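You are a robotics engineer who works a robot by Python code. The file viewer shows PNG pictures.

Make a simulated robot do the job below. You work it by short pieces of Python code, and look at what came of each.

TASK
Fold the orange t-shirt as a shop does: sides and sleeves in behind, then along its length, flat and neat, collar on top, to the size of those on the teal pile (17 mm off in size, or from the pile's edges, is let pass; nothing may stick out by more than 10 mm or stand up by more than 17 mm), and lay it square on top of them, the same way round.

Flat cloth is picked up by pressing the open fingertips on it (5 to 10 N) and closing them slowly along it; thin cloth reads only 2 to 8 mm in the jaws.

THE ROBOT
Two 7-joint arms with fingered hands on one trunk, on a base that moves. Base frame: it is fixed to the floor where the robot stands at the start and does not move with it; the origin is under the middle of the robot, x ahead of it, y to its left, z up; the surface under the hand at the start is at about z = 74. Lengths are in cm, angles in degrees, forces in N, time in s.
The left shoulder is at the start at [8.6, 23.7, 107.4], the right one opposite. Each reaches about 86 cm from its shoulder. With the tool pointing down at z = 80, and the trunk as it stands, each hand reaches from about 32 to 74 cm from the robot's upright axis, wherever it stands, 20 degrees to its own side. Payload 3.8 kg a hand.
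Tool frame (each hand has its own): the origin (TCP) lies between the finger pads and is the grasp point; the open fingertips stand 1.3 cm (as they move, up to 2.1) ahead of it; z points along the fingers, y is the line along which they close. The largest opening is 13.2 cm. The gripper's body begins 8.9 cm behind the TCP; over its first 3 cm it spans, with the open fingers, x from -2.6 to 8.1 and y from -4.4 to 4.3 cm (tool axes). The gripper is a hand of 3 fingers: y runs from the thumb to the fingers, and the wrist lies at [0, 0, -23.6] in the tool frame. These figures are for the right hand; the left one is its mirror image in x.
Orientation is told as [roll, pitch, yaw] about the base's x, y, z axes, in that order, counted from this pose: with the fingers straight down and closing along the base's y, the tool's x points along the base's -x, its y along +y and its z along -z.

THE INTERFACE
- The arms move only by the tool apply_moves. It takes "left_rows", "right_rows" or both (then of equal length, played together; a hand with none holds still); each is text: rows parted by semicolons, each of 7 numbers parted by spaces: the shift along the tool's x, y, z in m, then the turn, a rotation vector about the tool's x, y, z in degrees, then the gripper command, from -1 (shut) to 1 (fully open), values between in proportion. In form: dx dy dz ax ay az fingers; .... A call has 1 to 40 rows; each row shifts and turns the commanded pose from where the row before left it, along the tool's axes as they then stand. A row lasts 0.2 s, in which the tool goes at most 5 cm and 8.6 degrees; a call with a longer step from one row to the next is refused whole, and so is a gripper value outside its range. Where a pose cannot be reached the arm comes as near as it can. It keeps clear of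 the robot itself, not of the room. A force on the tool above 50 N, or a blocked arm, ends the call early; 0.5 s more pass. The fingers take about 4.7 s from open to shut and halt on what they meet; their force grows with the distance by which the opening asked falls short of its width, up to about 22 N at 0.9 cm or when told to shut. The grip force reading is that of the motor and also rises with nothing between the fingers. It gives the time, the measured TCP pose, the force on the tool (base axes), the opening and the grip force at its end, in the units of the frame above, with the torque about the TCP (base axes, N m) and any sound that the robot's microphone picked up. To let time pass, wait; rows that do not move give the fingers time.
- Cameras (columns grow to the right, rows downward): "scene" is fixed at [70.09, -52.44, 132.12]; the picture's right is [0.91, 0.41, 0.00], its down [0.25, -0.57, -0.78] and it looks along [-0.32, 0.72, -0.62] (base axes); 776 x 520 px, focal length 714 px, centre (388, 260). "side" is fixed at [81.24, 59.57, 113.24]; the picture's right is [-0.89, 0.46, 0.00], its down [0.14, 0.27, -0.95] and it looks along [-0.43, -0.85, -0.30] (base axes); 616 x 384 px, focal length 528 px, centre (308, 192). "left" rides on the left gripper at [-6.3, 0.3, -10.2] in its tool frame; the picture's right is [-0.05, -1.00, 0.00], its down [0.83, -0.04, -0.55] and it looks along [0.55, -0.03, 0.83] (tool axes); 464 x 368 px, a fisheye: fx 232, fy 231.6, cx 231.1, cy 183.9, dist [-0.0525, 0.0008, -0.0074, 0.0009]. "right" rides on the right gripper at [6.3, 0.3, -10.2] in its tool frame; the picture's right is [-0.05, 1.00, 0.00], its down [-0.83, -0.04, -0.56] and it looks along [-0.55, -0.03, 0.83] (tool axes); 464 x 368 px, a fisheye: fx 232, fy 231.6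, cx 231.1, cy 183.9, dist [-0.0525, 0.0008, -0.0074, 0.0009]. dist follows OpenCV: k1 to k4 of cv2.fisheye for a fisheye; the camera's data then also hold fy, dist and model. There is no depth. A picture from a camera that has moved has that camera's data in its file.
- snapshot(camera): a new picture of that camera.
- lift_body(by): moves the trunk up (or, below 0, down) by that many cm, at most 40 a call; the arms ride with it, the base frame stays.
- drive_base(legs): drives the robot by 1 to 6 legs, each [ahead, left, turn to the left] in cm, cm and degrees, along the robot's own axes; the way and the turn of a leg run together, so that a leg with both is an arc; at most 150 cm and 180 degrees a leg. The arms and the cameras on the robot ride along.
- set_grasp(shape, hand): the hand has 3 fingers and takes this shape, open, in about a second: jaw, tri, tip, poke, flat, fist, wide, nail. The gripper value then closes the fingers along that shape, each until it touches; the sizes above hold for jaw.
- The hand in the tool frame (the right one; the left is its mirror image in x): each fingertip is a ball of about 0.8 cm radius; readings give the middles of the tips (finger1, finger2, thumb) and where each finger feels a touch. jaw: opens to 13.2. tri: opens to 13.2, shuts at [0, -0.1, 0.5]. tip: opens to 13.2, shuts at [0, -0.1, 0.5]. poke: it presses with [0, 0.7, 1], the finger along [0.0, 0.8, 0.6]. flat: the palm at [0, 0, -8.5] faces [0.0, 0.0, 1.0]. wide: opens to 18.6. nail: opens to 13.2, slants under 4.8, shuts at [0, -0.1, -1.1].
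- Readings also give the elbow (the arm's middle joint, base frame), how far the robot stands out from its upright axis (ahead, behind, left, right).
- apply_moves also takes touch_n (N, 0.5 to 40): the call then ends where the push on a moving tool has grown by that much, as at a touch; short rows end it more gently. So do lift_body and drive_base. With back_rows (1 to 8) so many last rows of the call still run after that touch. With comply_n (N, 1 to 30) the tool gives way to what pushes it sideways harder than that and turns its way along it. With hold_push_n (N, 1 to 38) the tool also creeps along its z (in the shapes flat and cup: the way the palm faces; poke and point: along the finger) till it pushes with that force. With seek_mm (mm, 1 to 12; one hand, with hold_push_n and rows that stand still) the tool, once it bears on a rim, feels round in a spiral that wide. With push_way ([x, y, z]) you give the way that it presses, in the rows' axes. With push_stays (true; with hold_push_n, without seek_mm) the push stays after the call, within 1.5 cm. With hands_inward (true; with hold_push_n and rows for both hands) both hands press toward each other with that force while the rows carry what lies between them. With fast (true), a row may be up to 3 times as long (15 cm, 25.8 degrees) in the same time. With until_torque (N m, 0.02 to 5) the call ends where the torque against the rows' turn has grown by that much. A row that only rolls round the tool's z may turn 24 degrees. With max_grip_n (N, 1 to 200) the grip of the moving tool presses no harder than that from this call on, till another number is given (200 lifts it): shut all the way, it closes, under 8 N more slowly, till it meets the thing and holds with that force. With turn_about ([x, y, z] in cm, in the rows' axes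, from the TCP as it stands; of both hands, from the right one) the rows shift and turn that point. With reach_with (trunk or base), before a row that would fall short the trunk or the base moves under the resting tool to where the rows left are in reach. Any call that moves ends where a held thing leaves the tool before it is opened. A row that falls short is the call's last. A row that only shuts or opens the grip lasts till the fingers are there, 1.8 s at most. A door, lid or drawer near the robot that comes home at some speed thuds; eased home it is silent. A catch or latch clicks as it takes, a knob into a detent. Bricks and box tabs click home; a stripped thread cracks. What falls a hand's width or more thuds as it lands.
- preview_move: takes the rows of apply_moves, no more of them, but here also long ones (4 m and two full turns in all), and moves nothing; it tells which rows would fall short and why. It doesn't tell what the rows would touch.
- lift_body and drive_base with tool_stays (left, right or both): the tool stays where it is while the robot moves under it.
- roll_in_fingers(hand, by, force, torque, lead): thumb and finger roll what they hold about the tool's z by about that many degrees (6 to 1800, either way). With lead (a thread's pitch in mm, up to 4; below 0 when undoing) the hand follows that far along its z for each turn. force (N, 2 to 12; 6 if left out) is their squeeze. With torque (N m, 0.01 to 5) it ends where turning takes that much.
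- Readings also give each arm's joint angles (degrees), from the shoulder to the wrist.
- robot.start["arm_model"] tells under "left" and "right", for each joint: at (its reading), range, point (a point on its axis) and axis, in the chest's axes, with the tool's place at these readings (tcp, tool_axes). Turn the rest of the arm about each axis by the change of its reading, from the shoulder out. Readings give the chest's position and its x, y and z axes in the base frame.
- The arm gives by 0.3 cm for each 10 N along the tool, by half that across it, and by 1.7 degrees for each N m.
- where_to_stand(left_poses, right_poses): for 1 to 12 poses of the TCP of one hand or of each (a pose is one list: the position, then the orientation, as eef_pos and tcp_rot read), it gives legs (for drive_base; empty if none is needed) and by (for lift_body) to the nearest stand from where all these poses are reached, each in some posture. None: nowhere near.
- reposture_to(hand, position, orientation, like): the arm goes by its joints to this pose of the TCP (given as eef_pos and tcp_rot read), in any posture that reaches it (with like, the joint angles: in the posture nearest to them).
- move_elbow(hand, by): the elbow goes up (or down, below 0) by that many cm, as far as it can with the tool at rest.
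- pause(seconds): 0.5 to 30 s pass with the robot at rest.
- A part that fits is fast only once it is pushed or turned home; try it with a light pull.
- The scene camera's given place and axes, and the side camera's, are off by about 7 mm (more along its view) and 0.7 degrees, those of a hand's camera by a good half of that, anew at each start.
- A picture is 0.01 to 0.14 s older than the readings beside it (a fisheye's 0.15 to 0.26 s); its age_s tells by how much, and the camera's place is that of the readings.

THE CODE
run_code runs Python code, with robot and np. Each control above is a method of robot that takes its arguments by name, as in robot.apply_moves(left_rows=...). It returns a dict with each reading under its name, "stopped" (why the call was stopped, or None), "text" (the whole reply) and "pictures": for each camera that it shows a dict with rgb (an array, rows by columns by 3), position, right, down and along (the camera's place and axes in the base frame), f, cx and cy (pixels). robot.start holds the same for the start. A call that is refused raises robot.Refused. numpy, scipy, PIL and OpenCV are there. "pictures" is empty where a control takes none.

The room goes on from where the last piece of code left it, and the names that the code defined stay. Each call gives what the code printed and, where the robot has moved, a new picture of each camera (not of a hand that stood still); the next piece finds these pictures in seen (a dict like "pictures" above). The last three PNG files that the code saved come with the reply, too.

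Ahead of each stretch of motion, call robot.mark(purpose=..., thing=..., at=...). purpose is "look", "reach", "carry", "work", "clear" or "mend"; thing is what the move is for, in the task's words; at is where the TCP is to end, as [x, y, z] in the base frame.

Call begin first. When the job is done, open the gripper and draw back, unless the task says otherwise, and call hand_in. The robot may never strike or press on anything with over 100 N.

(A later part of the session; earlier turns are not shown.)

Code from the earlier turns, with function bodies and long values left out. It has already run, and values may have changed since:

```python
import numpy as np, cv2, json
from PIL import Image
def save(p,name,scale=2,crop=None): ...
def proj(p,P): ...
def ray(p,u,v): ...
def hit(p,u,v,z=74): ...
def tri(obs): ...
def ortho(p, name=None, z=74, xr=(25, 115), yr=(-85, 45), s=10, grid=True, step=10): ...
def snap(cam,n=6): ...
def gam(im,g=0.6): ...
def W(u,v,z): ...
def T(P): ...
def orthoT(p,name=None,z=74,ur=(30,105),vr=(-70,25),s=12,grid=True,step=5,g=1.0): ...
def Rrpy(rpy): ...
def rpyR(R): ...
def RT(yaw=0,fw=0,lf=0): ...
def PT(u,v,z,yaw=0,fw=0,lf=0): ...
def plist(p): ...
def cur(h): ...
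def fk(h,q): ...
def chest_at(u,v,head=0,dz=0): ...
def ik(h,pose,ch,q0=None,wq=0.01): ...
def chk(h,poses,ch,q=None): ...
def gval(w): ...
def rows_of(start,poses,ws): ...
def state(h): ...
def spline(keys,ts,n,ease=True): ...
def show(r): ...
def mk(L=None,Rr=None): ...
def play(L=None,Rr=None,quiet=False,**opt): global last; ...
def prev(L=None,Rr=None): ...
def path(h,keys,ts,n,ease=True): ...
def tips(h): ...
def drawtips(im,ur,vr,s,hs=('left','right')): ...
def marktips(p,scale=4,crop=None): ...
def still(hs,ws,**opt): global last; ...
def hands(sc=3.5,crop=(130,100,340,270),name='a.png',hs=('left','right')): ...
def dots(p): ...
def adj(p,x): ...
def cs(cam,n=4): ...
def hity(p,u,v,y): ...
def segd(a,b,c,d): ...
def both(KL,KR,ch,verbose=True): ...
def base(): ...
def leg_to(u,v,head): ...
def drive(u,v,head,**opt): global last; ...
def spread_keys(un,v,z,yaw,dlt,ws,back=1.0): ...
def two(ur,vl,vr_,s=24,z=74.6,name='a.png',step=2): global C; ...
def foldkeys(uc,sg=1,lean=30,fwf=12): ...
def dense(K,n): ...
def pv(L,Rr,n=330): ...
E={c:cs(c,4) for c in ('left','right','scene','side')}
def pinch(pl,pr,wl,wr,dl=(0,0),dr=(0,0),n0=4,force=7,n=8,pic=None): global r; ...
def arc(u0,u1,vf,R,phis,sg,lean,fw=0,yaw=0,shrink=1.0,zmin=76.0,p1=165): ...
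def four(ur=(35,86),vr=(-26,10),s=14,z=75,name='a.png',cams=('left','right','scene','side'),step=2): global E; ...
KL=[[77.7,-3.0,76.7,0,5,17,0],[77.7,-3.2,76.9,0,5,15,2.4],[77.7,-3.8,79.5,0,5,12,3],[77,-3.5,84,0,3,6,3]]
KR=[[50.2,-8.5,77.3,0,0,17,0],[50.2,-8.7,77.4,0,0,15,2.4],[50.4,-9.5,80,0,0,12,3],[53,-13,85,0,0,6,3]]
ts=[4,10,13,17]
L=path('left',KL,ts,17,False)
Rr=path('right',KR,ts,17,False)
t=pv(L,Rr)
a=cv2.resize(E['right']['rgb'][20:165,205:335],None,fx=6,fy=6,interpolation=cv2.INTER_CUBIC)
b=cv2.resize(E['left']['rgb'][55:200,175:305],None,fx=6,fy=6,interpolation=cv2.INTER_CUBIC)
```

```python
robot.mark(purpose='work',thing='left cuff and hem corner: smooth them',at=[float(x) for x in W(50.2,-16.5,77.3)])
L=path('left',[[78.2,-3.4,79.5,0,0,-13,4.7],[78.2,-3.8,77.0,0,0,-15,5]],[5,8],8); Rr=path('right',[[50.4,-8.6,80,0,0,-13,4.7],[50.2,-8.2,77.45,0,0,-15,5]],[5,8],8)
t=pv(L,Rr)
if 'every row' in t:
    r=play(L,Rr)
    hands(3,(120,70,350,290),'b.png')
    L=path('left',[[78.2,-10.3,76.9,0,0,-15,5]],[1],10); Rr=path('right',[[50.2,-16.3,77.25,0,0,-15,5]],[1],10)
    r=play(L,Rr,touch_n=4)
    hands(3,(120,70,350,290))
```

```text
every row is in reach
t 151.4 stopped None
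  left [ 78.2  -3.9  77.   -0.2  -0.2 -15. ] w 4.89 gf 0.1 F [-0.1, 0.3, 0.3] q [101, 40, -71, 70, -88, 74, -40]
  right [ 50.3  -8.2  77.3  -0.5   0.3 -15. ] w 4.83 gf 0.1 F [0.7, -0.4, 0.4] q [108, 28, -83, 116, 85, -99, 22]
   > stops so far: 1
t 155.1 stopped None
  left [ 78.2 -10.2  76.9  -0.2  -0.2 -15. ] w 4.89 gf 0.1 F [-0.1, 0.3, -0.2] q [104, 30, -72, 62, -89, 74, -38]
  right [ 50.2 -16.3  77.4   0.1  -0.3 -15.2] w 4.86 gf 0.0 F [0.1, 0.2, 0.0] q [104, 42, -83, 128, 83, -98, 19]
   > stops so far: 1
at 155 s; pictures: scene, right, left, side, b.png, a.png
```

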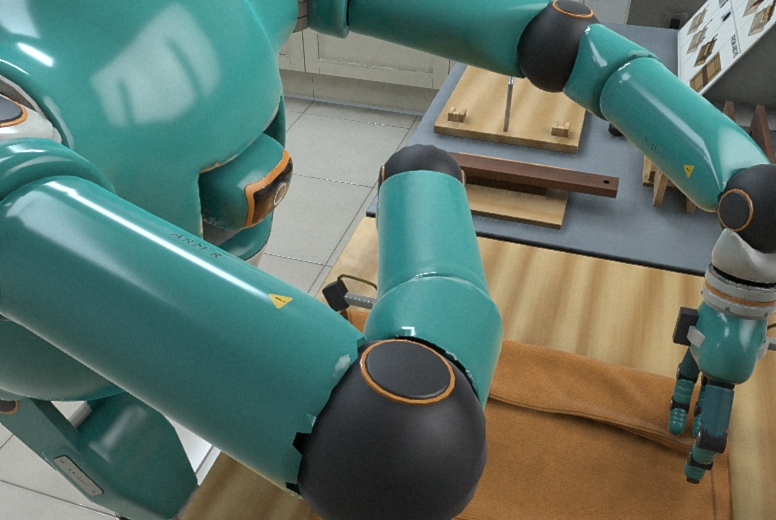

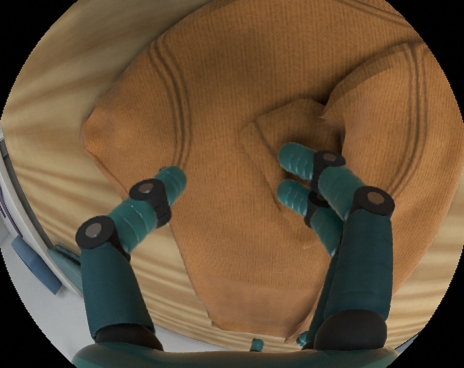

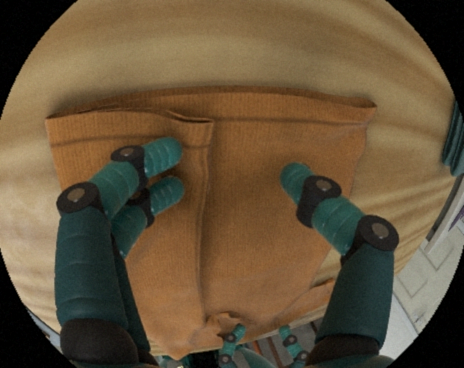

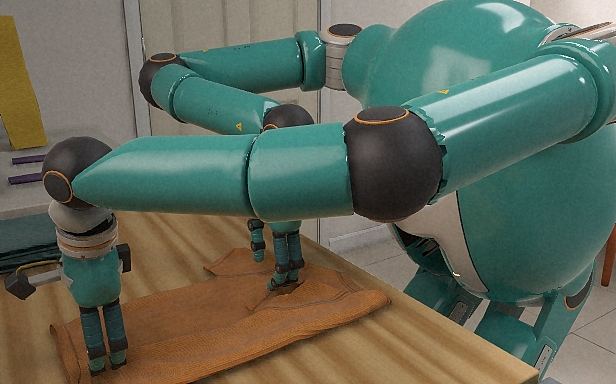

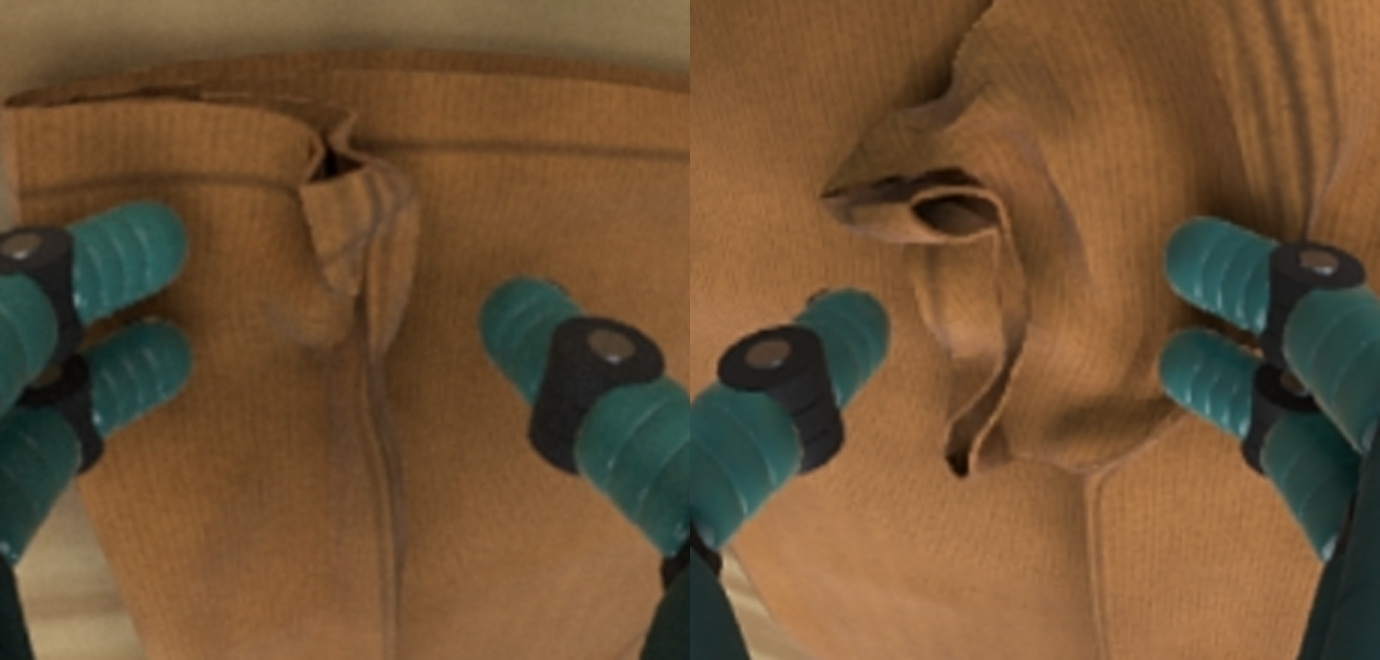

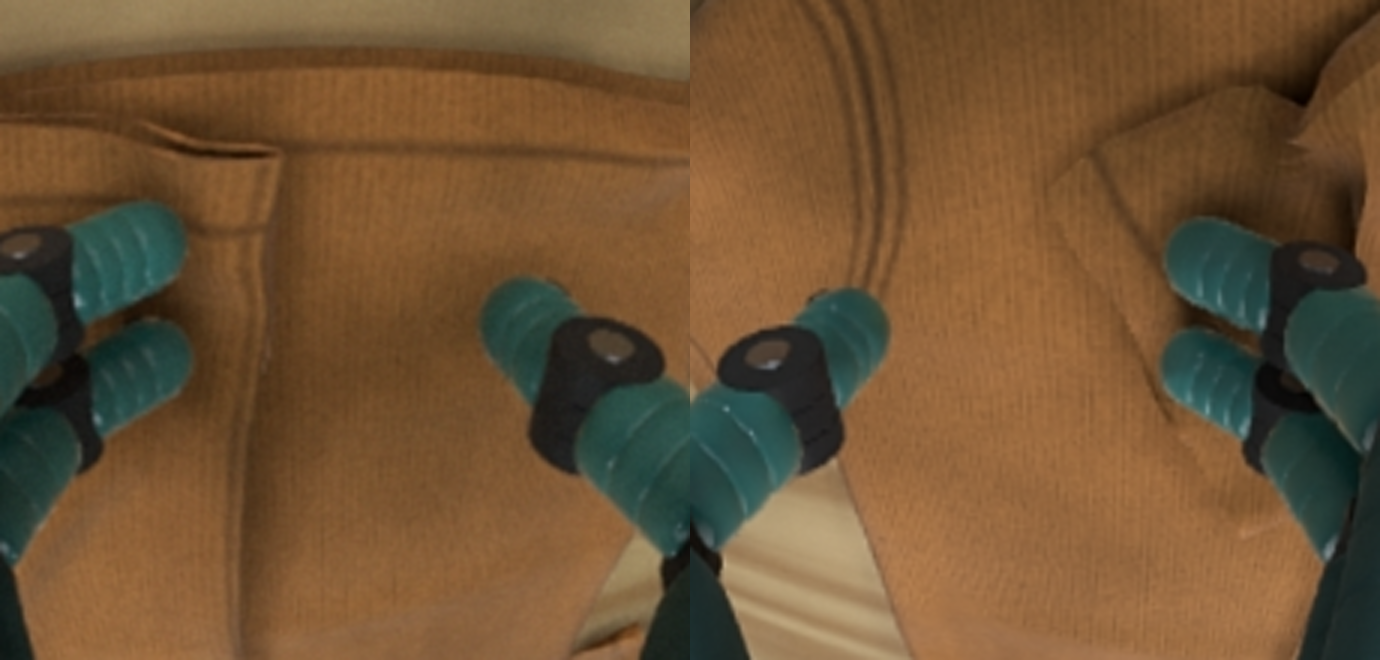

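```python
four(vr=(-26,6),s=13,z=74.8)
save(E['side'],'b.png',4.2,(40,220,400,384))
```

```text
at 155 s; pictures: a.png, b.png
```

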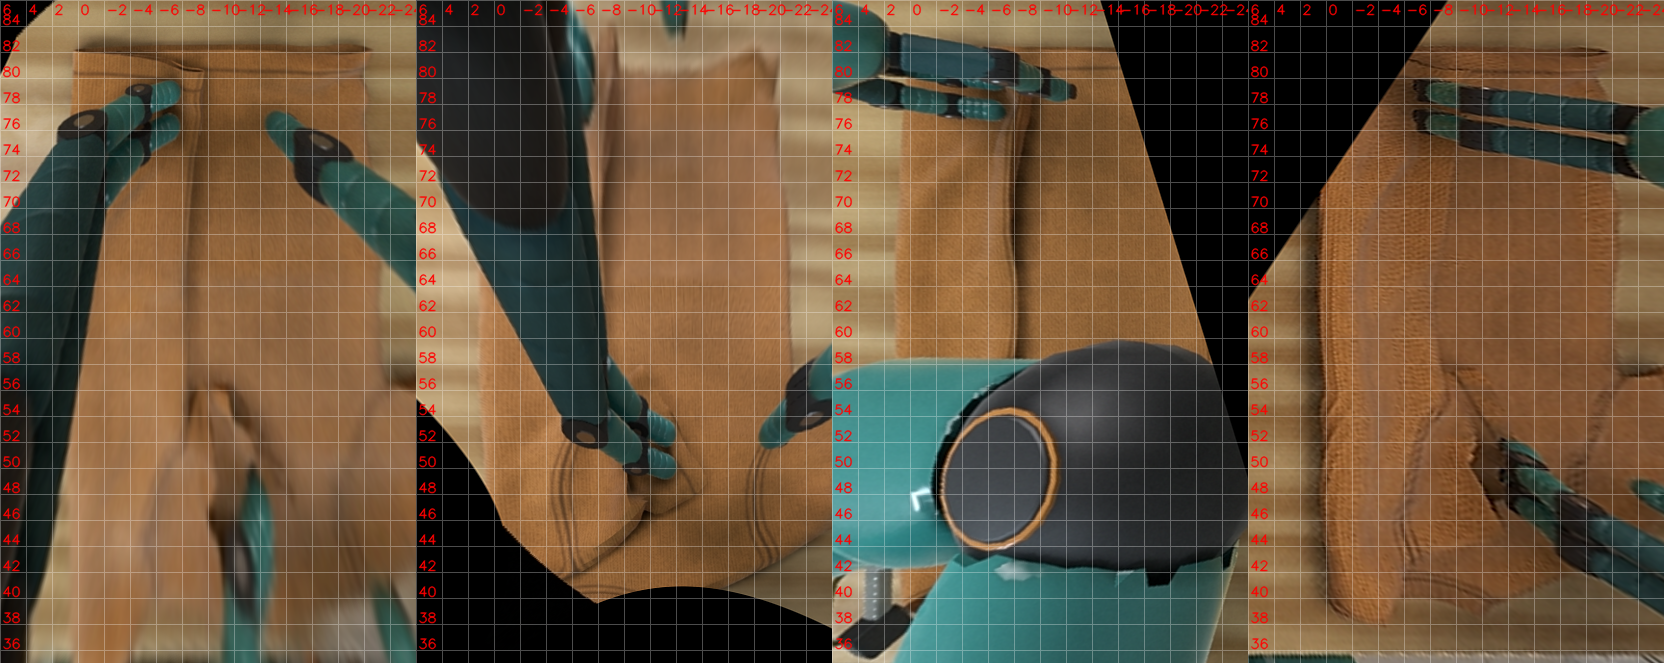

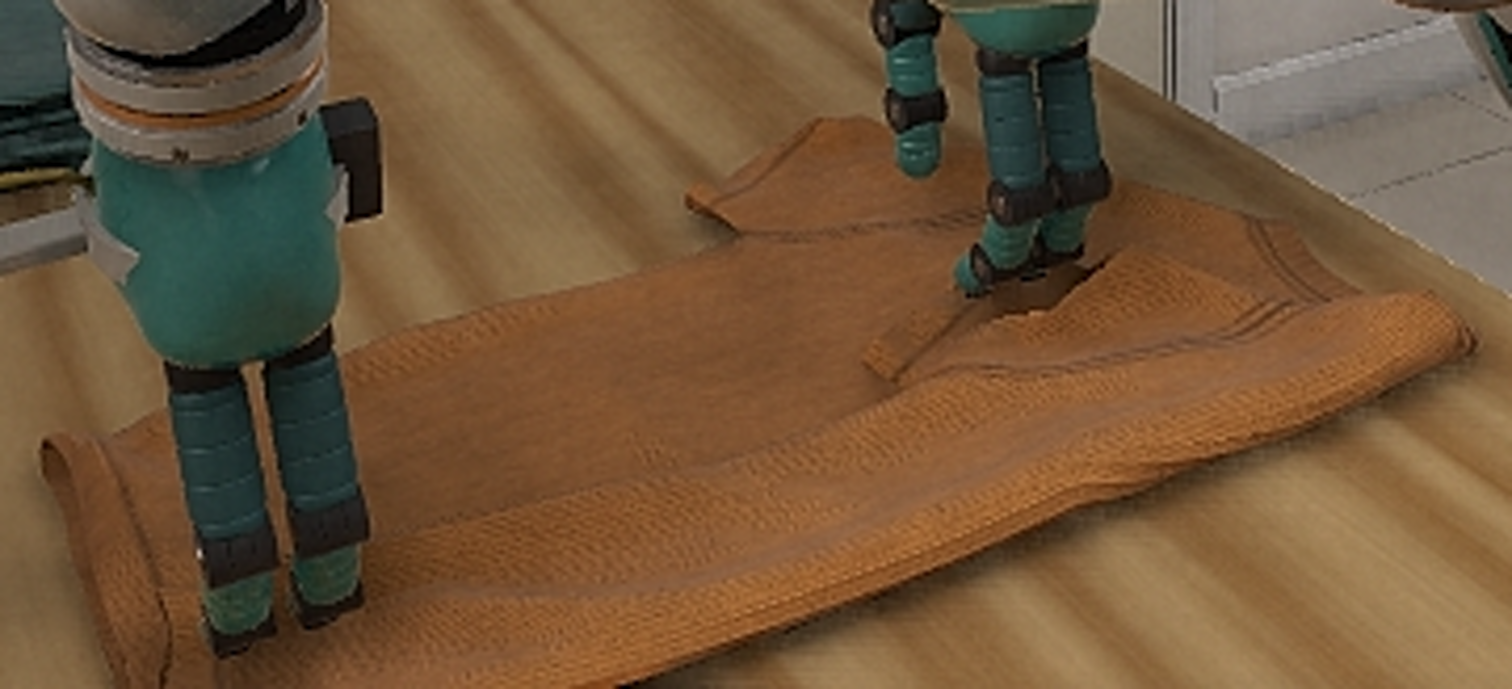

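```python
L=path('left',[[78,-10,80,0,0,-12,4.5],[74,-6,85,0,0,-4,3.5]],[3,8],8); Rr=path('right',[[49.8,-16,79.8,0,0,-15,5],[48.4,-12.4,80,0,0,-15,5]],[3,7],8)
r=play(L,Rr,quiet=True)
Rr=path('right',[[48.4,-12.6,76.5,0,0,-15,5]],[1],6,False)
r=play(None,Rr,touch_n=5)
Rr=path('right',[[49,-13.5,80,0,0,-12,4.5],[56,-18,85,0,0,-4,3.5]],[3,10],8)
r=play(None,Rr,quiet=True)
four(vr=(-34,6),s=13,z=74.8,cams=('left','right','side'))
save(E['side'],'b.png',4.2,(40,220,400,384))
```

```text
t 159.5 stopped stopped in row 6 (right hand): the force on the tool changed by as much as was asked; the commanded pose now lies on the row's line, as far along as the tool got
  left [73.9 -6.  85.   0.3  0.  -4.2] w 3.57 gf 0.0 F [0.0, 0.1, -0.3] q [112, 39, -73, 79, -88, 87, -24]
  right [ 48.3 -12.6  76.7  -0.    0.1 -15. ] w 4.92 gf 0.0 F [-0.3, -0.2, 1.9] q [106, 34, -84, 126, 83, -98, 24]
   > stops so far: 1
   > stopped in row 6 (right hand): the force on the tool changed by as much as was asked; the commanded pose now lies on the row's line, as far along as the tool got
at 162 s; pictures: scene, right, left, side, a.png, b.png
```

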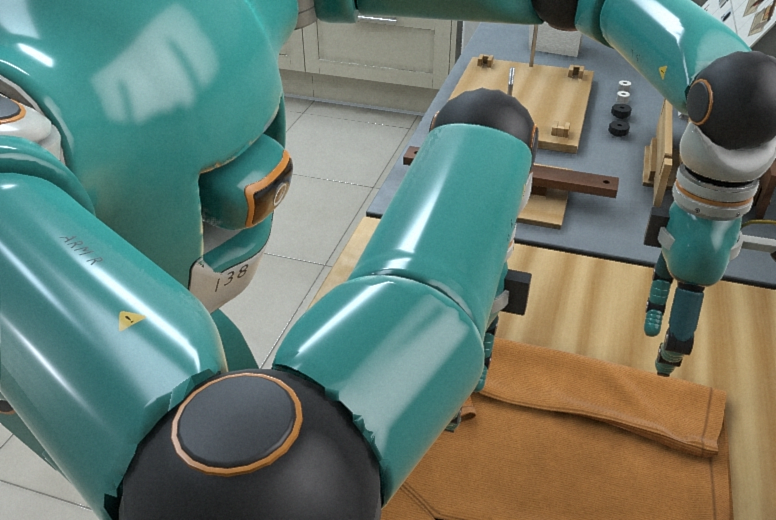

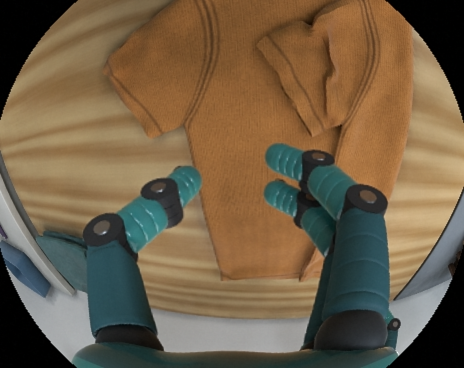

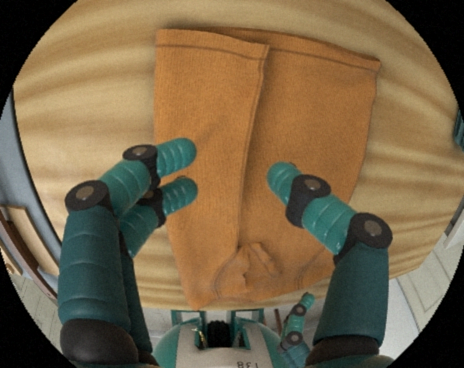

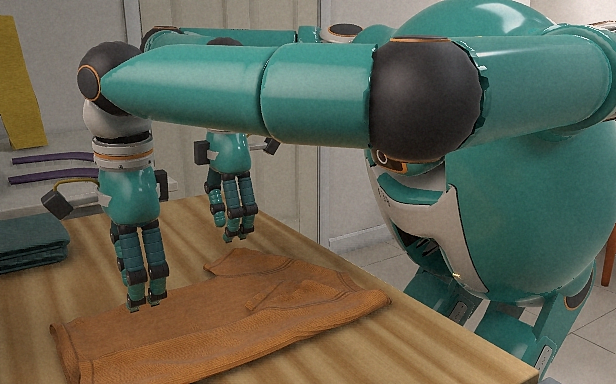

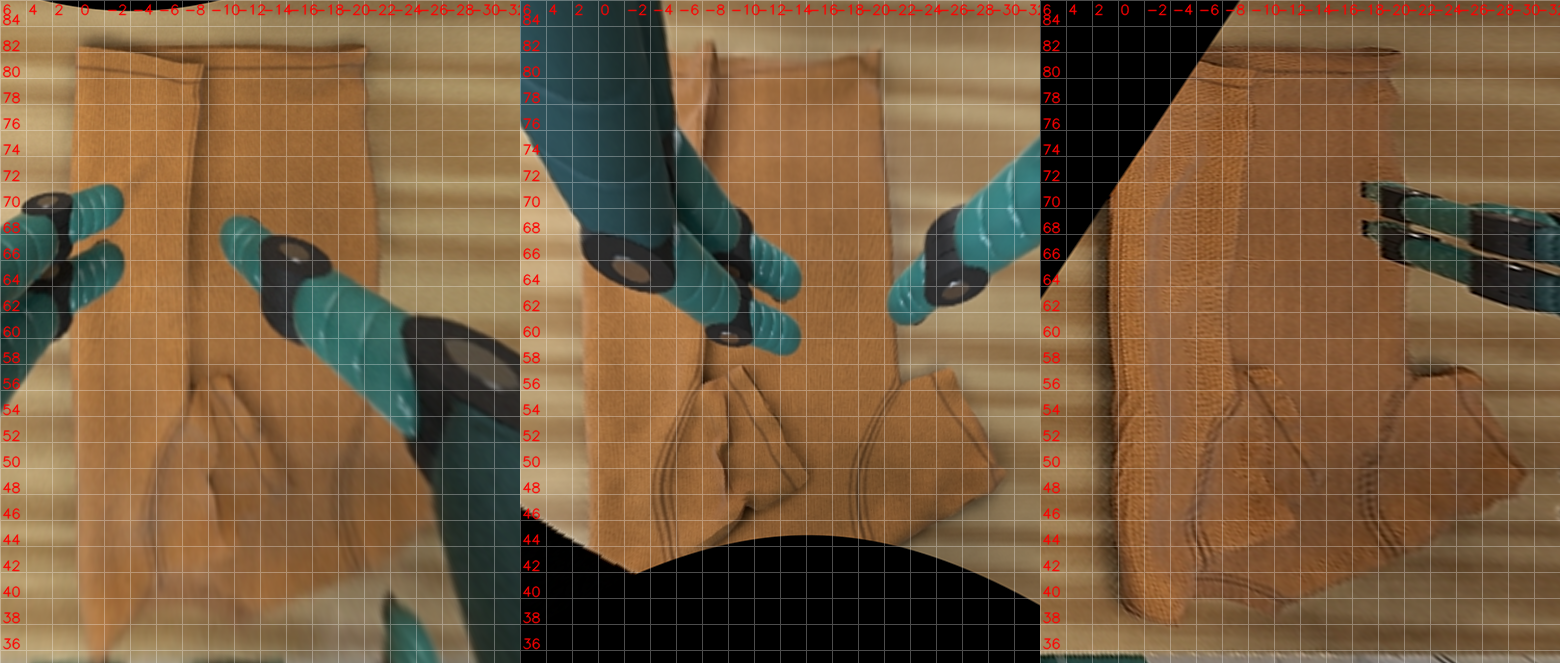

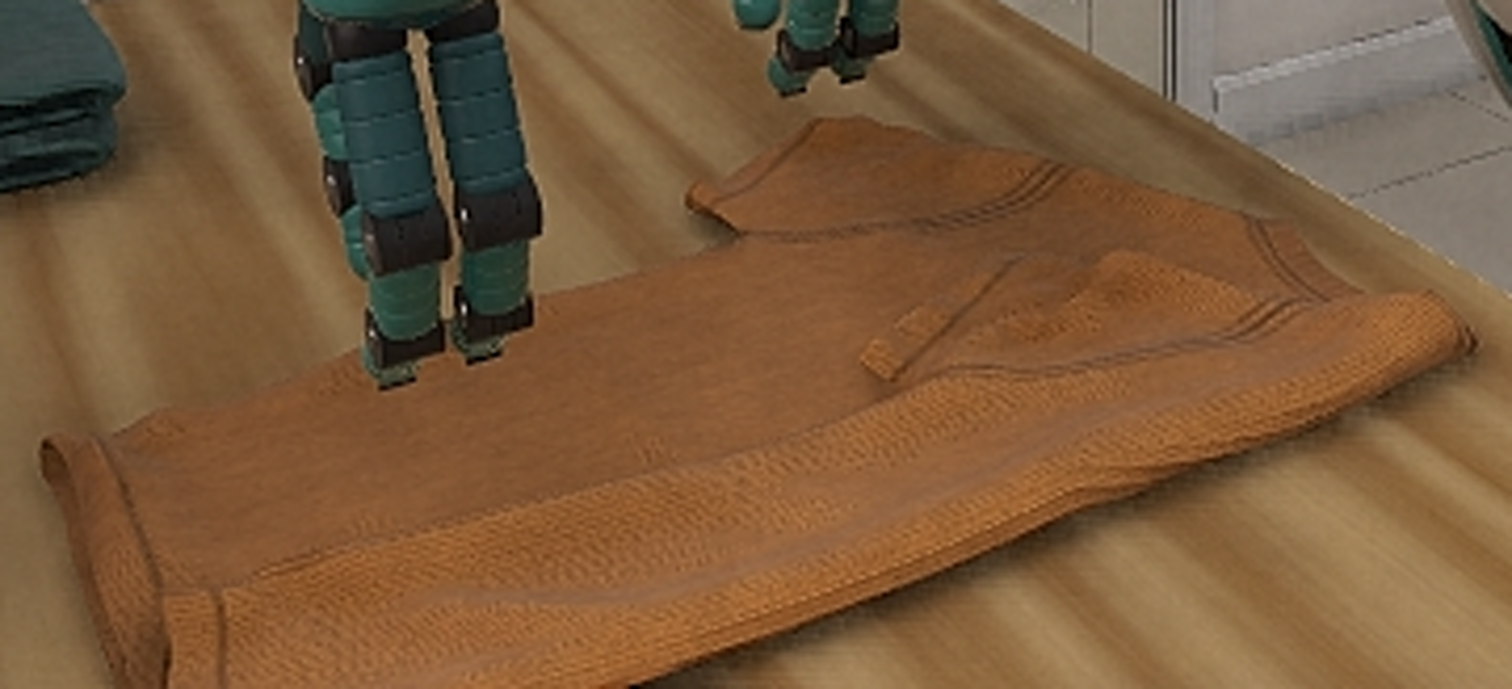

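```python
robot.mark(purpose='reach',thing='right side and sleeve of the orange t-shirt',at=[float(x) for x in W(51.8,-27.9,75.5)])
L=path('left',[[64,-2,86,0,0,0,3],[55,-8,86,0,0,0,2.6],[52.5,-20,83.5,0,0,0,2.6],[51.8,-27.8,80,0,0,0,2.6]],[11,22,34,43],23)
Rr=path('right',[[65,-24,86,0,0,0,3],[75,-23.5,85,0,0,0,2.6],[77.5,-21,82,0,0,0,2.6],[77.5,-20.3,79.5,0,0,0,2.6]],[11,22,34,43],23)
t=pv(L,Rr)
if 'every row' in t:
    r=play(L,Rr)
    C={c:cs(c,4) for c in ('left','right')}
    a=drawtips(orthoT(C['right'],ur=(66,86),vr=(-28,-8),s=32,z=74.5,step=2),(66,86),(-28,-8),32,('right',)); b=drawtips(orthoT(C['left'],ur=(40,60),vr=(-34,-14),s=32,z=74.7,step=2),(40,60),(-34,-14),32,('left',))
    Image.fromarray(np.hstack([b,a])).save('a.png')
```

```text
every row is in reach
t 166.6 stopped None
  left [ 51.8 -27.8  80.   -0.1   0.    0.1] w 2.58 gf 0.0 F [-0.1, 0.3, 0.0] q [118, 3, -79, 80, -93, 86, 13]
  right [ 77.5 -20.2  79.4  -0.1   0.1   0.3] w 2.73 gf 0.1 F [0.0, 0.3, 0.3] q [104, 47, -73, 76, 87, -86, -39]
   > stops so far: 1
at 167 s; pictures: scene, right, left, side, a.png
```

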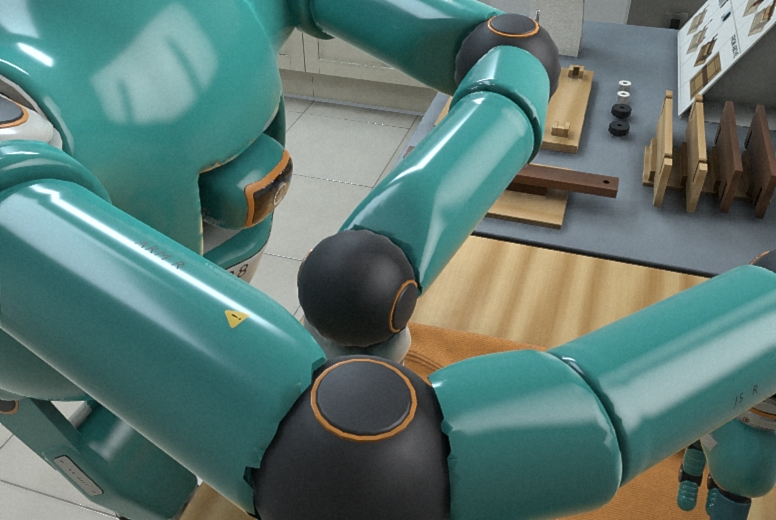

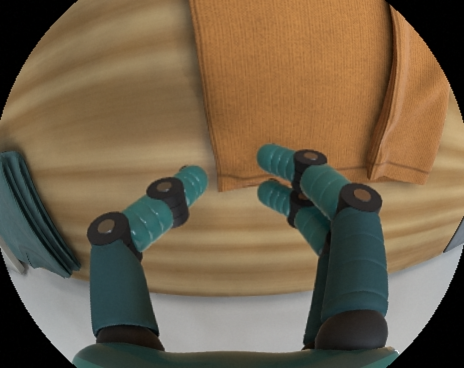

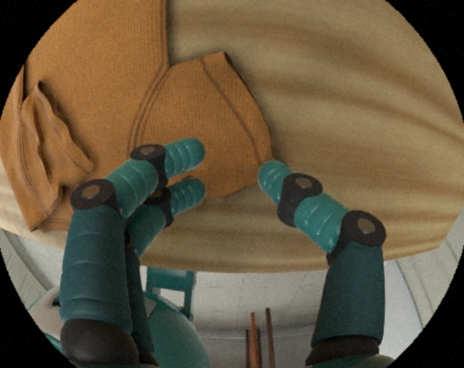

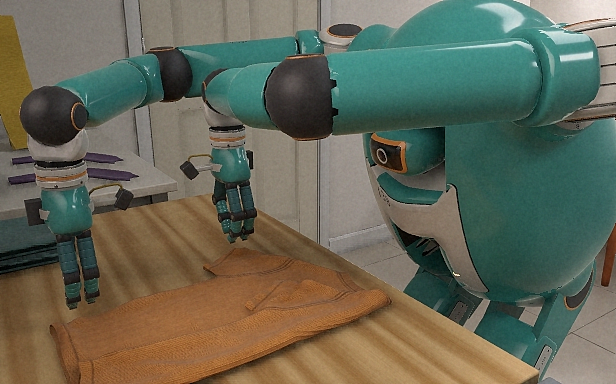

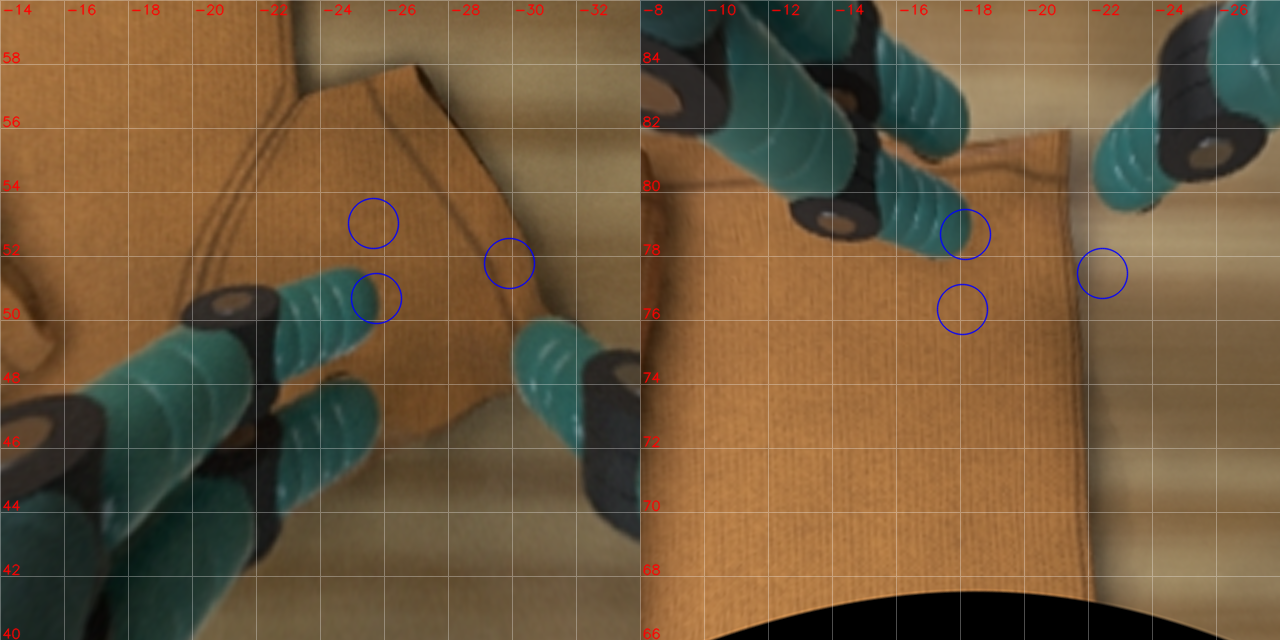

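```python
pinch([51.8,-28.55,76.1,0,0,0],[77.4,-19.7,76.1,0,0,0],2.6,2.6,(0,1.1),(0,1.1))
```

```text
t 169.5 stopped None
  left [ 51.8 -28.6  75.5   0.    0.1   0.3] w 2.52 gf 0.1 F [0.1, 0.9, 7.7] q [114, 0, -83, 76, -96, 82, 11]
  right [ 77.4 -19.6  75.4   0.4   0.2  -0.2] w 2.73 gf 0.1 F [0.7, 0.6, 7.4] q [101, 44, -74, 74, 84, -83, -40]
   > stops so far: 1
t 171.8 stopped None
  left [ 51.7 -27.6  75.2  -0.1   0.1  -0.1] w 0.72 gf 22.0 F [0.2, -1.8, 7.0] q [114, 2, -83, 79, -96, 82, 12]
  right [ 77.4 -18.6  75.2   0.3   0.3  -0.6] w 0.48 gf 22.0 F [0.0, -1.5, 6.9] q [101, 42, -74, 73, 83, -83, -39]
   > stops so far: 1
at 172 s; pictures: scene, right, left, side, a.png
```

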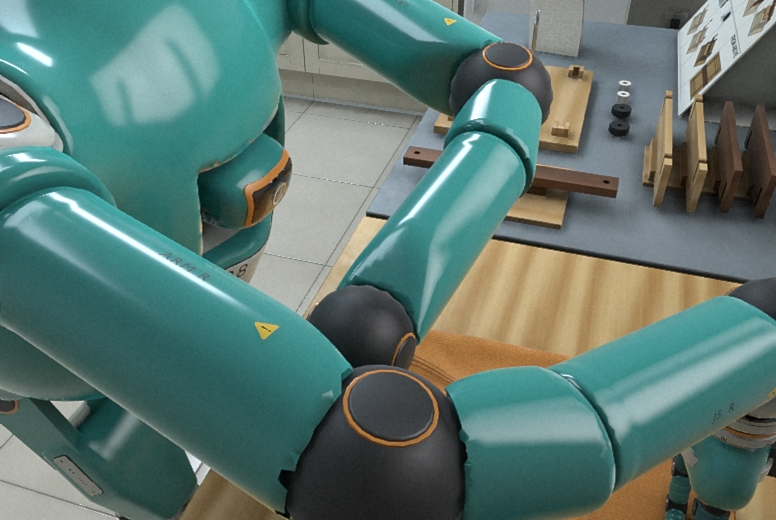

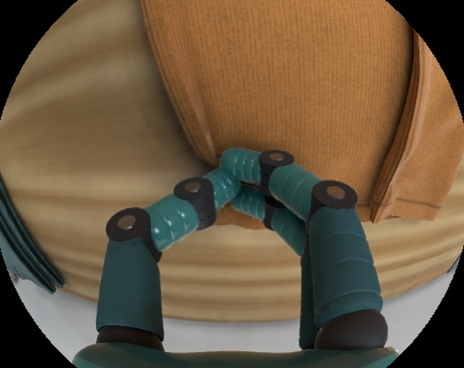

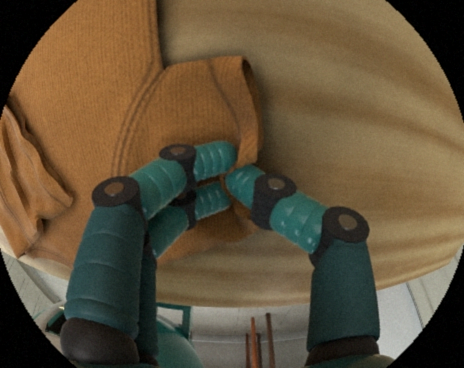

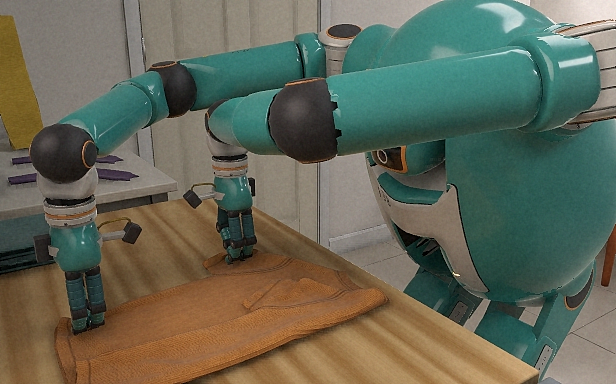

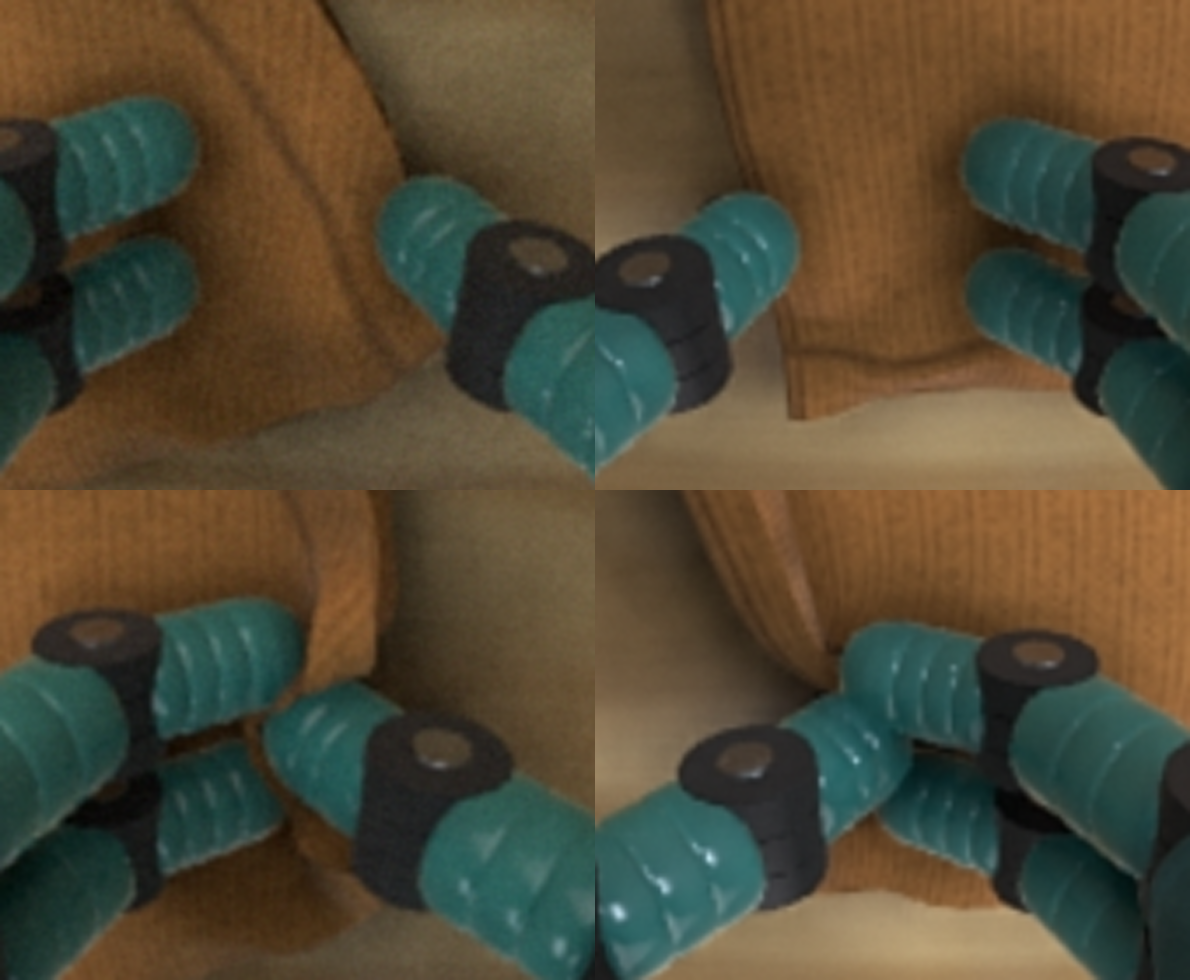

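```python
robot.mark(purpose='work',thing='right side and sleeve of the orange t-shirt: fold in',at=[float(x) for x in W(51.7,-7.3,77.5)])
ph=np.array([7,15,24,34,44,54,63,70])
Rr=arc(77.4,77.7,-15.7,3.0,ph,-1,15,3,shrink=.6); L=arc(51.7,51.7,-16.9,10.6,ph,-1,20)
t=pv(L,Rr)
if 'every row' in t: r=play(L,Rr)
hands(3,(120,70,350,290))
```

```text
every row is in reach
t 173.7 stopped stopped in row 8 (right hand): the held thing left the tool; the commanded pose is now the measured one
  left [ 51.7 -21.5  84.2   0.4   0.1  -7.5] w 0.39 gf 22.1 F [-0.1, -0.4, -0.5] q [116, 20, -75, 104, -94, 83, 20]
  right [ 77.6 -17.   77.5  -0.2   0.9  -5.6] w 0.0 gf 21.9 F [0.1, 0.5, 0.3] q [105, 38, -75, 71, 82, -88, -35]
   > stops so far: 1
   > stopped in row 8 (right hand): the held thing left the tool; the commanded pose is now the measured one
at 174 s; pictures: scene, right, left, side, a.png
```

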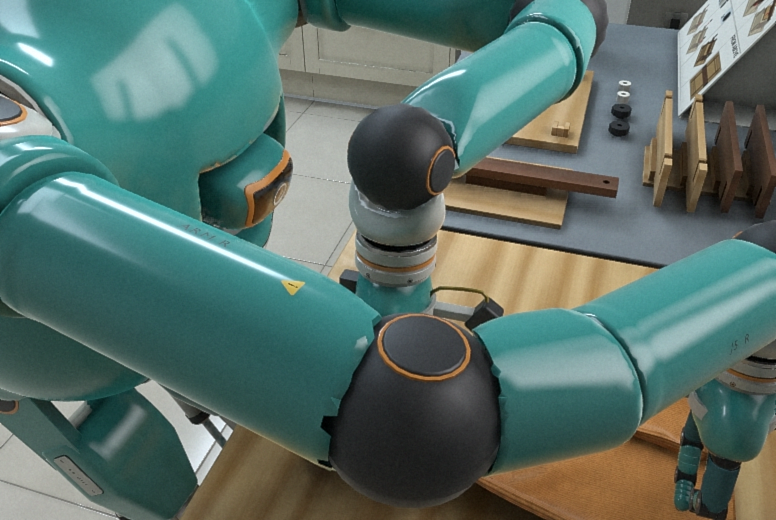

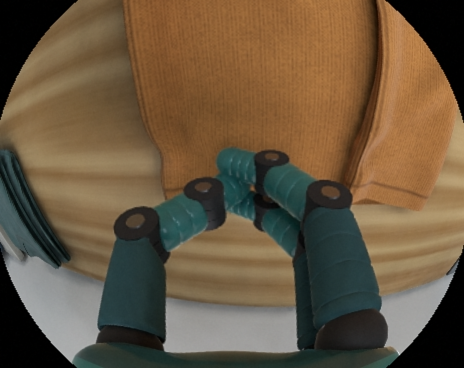

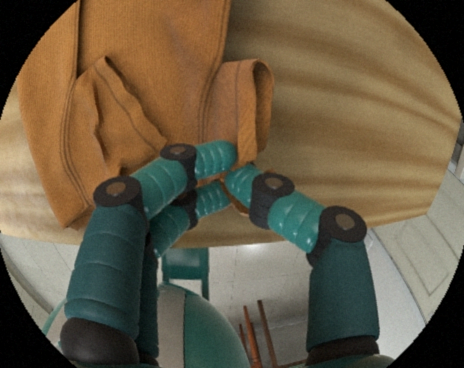

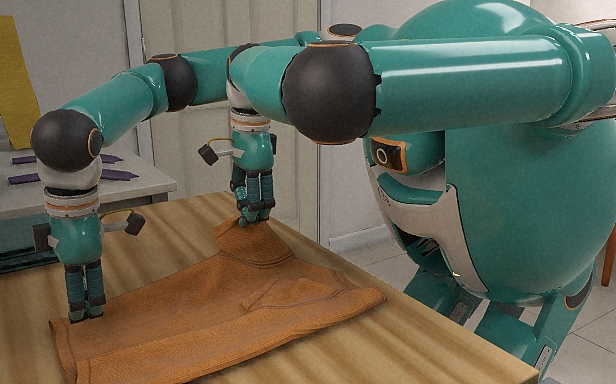

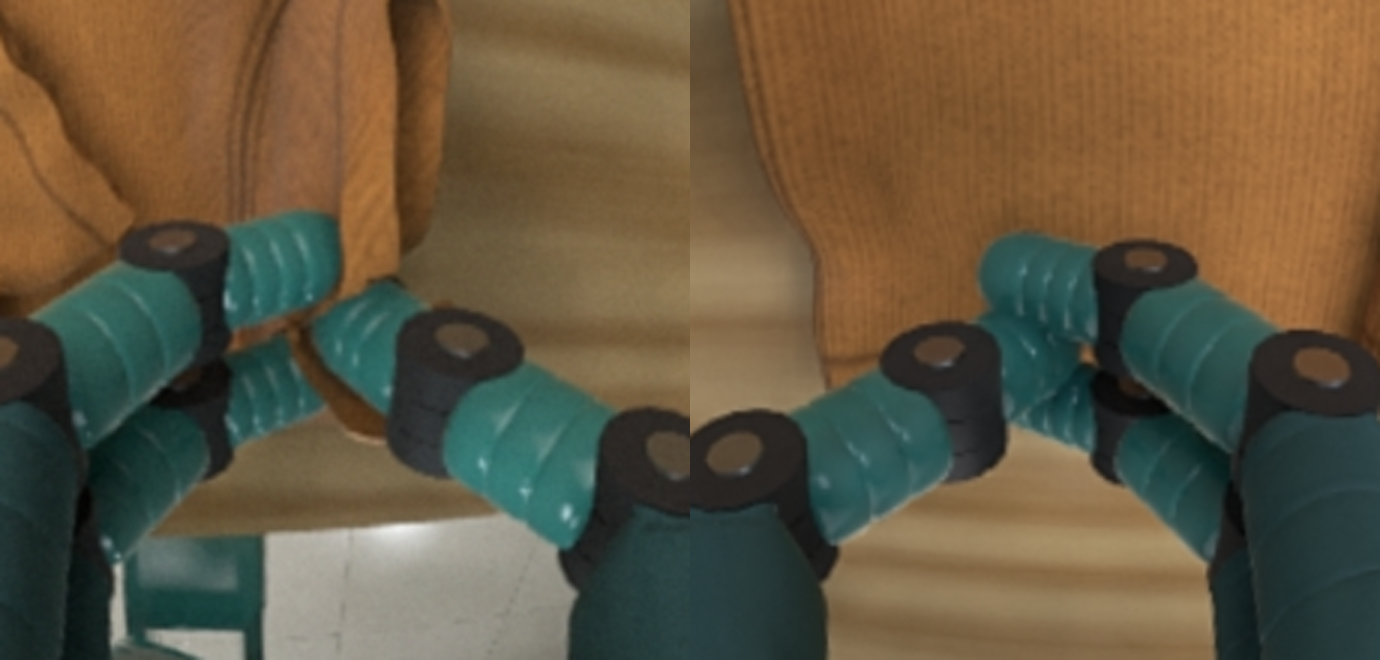

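```python
C={c:cs(c,4) for c in ('right',)}
a=drawtips(orthoT(C['right'],ur=(66,86),vr=(-28,4),s=32,z=74.5,step=2),(66,86),(-28,4),32,('right',))
Image.fromarray(a).save('a.png')
```

```text
at 174 s; pictures: a.png
```

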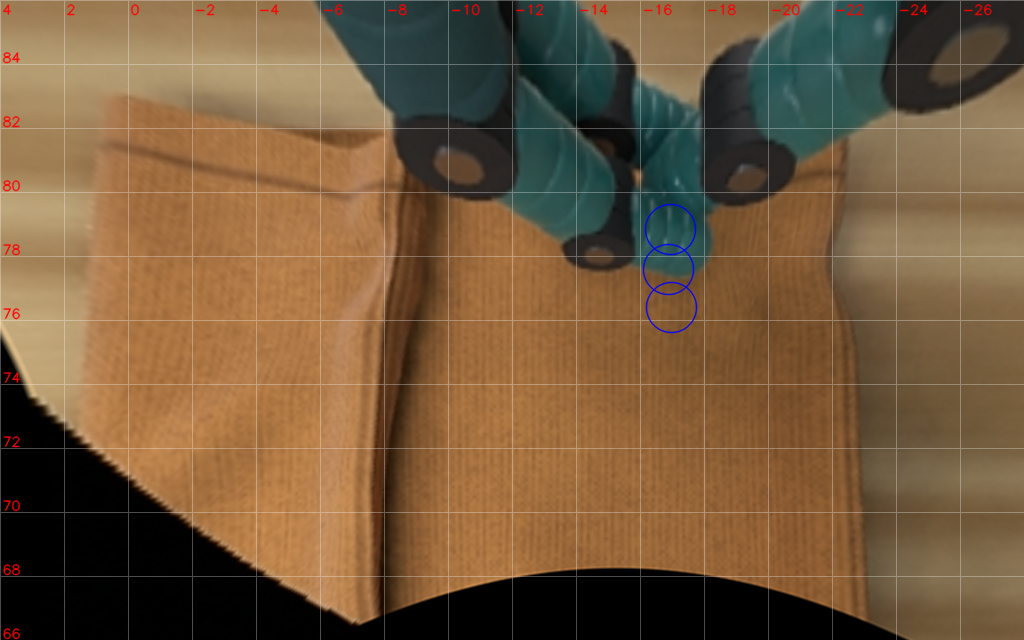

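```python
robot.mark(purpose='mend',thing='right hem corner of the orange t-shirt',at=[float(x) for x in W(77.2,-19.45,75.4)])
Rr=path('right',[[77.2,-19.3,77.3,0,0,0,3.3]],[1],8)
r=play(None,Rr,quiet=True)
pinch(None,[77.2,-19.45,76.1,0,0,0],0,3.3,(0,0),(0,1.3),n0=3,force=8,n=10)
```

```text
t 178.8 stopped None
  left [ 51.6 -21.5  84.2   0.4  -0.   -7.4] w 0.27 gf 21.8 F [0.3, 0.1, -0.2] q [116, 20, -75, 104, -93, 83, 19]
  right [ 77.3 -19.3  75.5   0.2   0.3   0.6] w 3.27 gf 0.1 F [-1.2, 0.5, 9.3] q [100, 44, -72, 74, 83, -83, -39]
   > stops so far: 1
t 181.2 stopped None
  left [ 51.7 -21.5  84.2   0.4  -0.   -7.4] w 0.27 gf 22.0 F [0.3, 0.1, -0.2] q [116, 20, -75, 104, -93, 83, 19]
  right [ 77.3 -18.2  75.2  -0.    0.4  -0. ] w 0.87 gf 22.2 F [0.2, -1.8, 8.6] q [100, 42, -72, 73, 82, -83, -38]
   > stops so far: 1
at 181 s; pictures: scene, right, side, a.png
```

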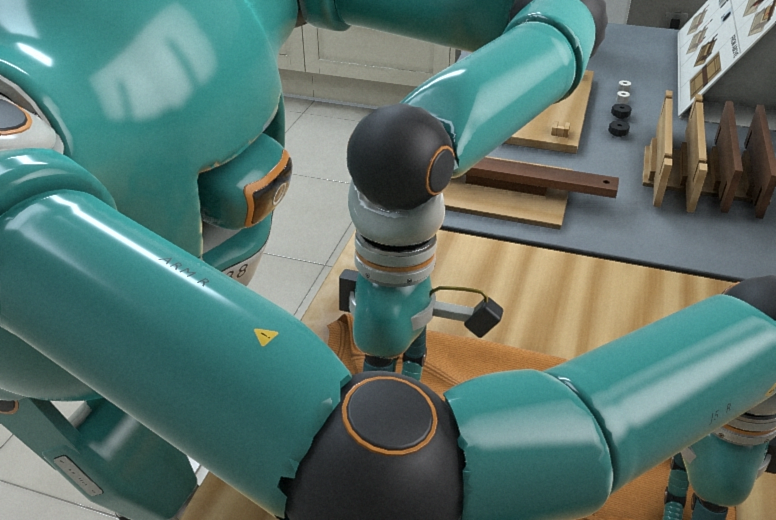

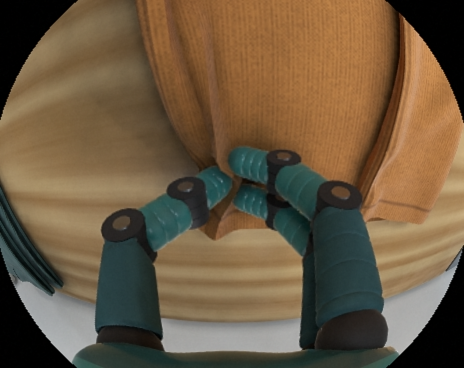

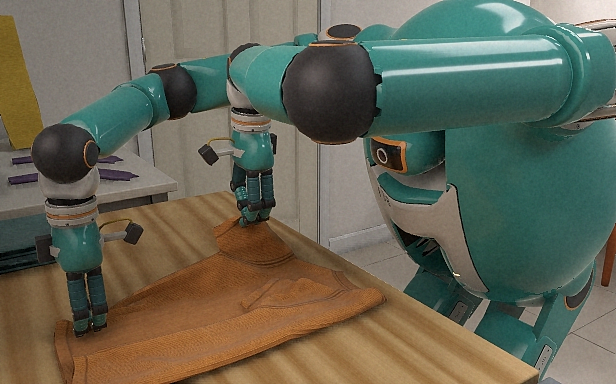

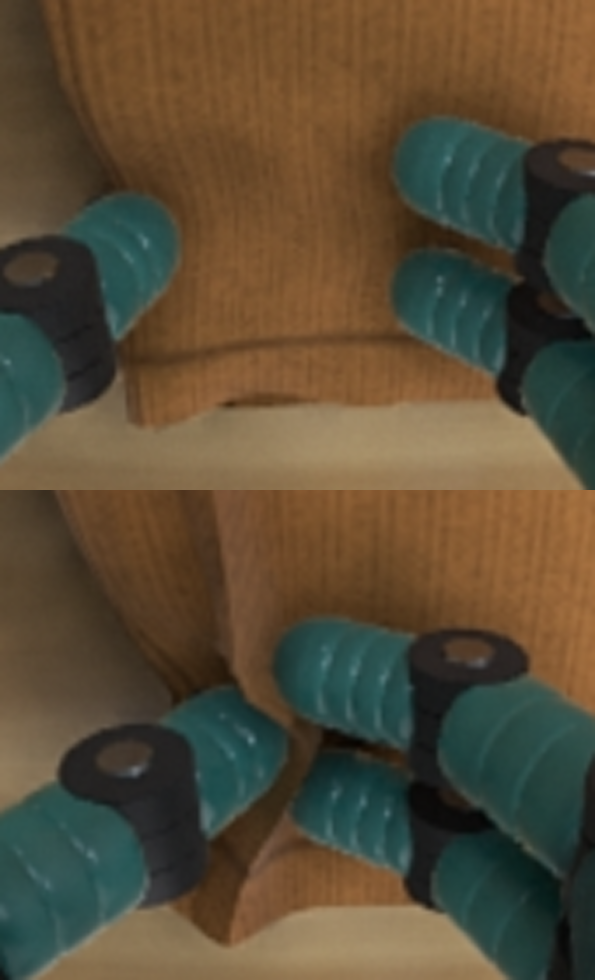

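```python
robot.mark(purpose='work',thing='right side and sleeve of the orange t-shirt: fold in',at=[float(x) for x in W(51.7,-7.3,77.5)])
phR=np.array([20,42,62,80,96,110,122,132,140,146,149,150]); phL=np.array([68,73,80,89,99,110,121,131,140,147,152,154])
Rr=arc(77.3,77.6,-15.5,2.8,phR,-1,15,3,shrink=.3,zmin=76.3); Rr[-5:,2]=[77.5,77.4,77.3,77.2,77.2]
L=arc(51.7,51.7,-16.9,10.6,phL,-1,20)
print(Rr[-1],L[-1])
t=pv(L,Rr)
if 'every row' in t: r=play(L,Rr)
four(vr=(-22,6),s=14,z=74.9)
```

```text
[ 77.6  -13.26  77.2    0.     2.73 -13.64   0.  ] [ 51.7   -8.03  79.88   0.     0.   -18.67   0.  ]
   every row is in reach
t 184.1 stopped None
  left [ 51.8  -8.   79.8   0.1   0.2 -18.6] w 0.27 gf 21.3 F [-0.2, -0.1, -0.4] q [98, 49, -74, 132, -106, 72, 15]
  right [ 77.5 -13.2  76.9  -0.    2.6 -13.2] w 0.69 gf 21.9 F [-0.3, -0.1, 0.2] q [107, 28, -78, 64, 77, -92, -32]
   > stops so far: 1
at 184 s; pictures: scene, right, left, side, a.png
```

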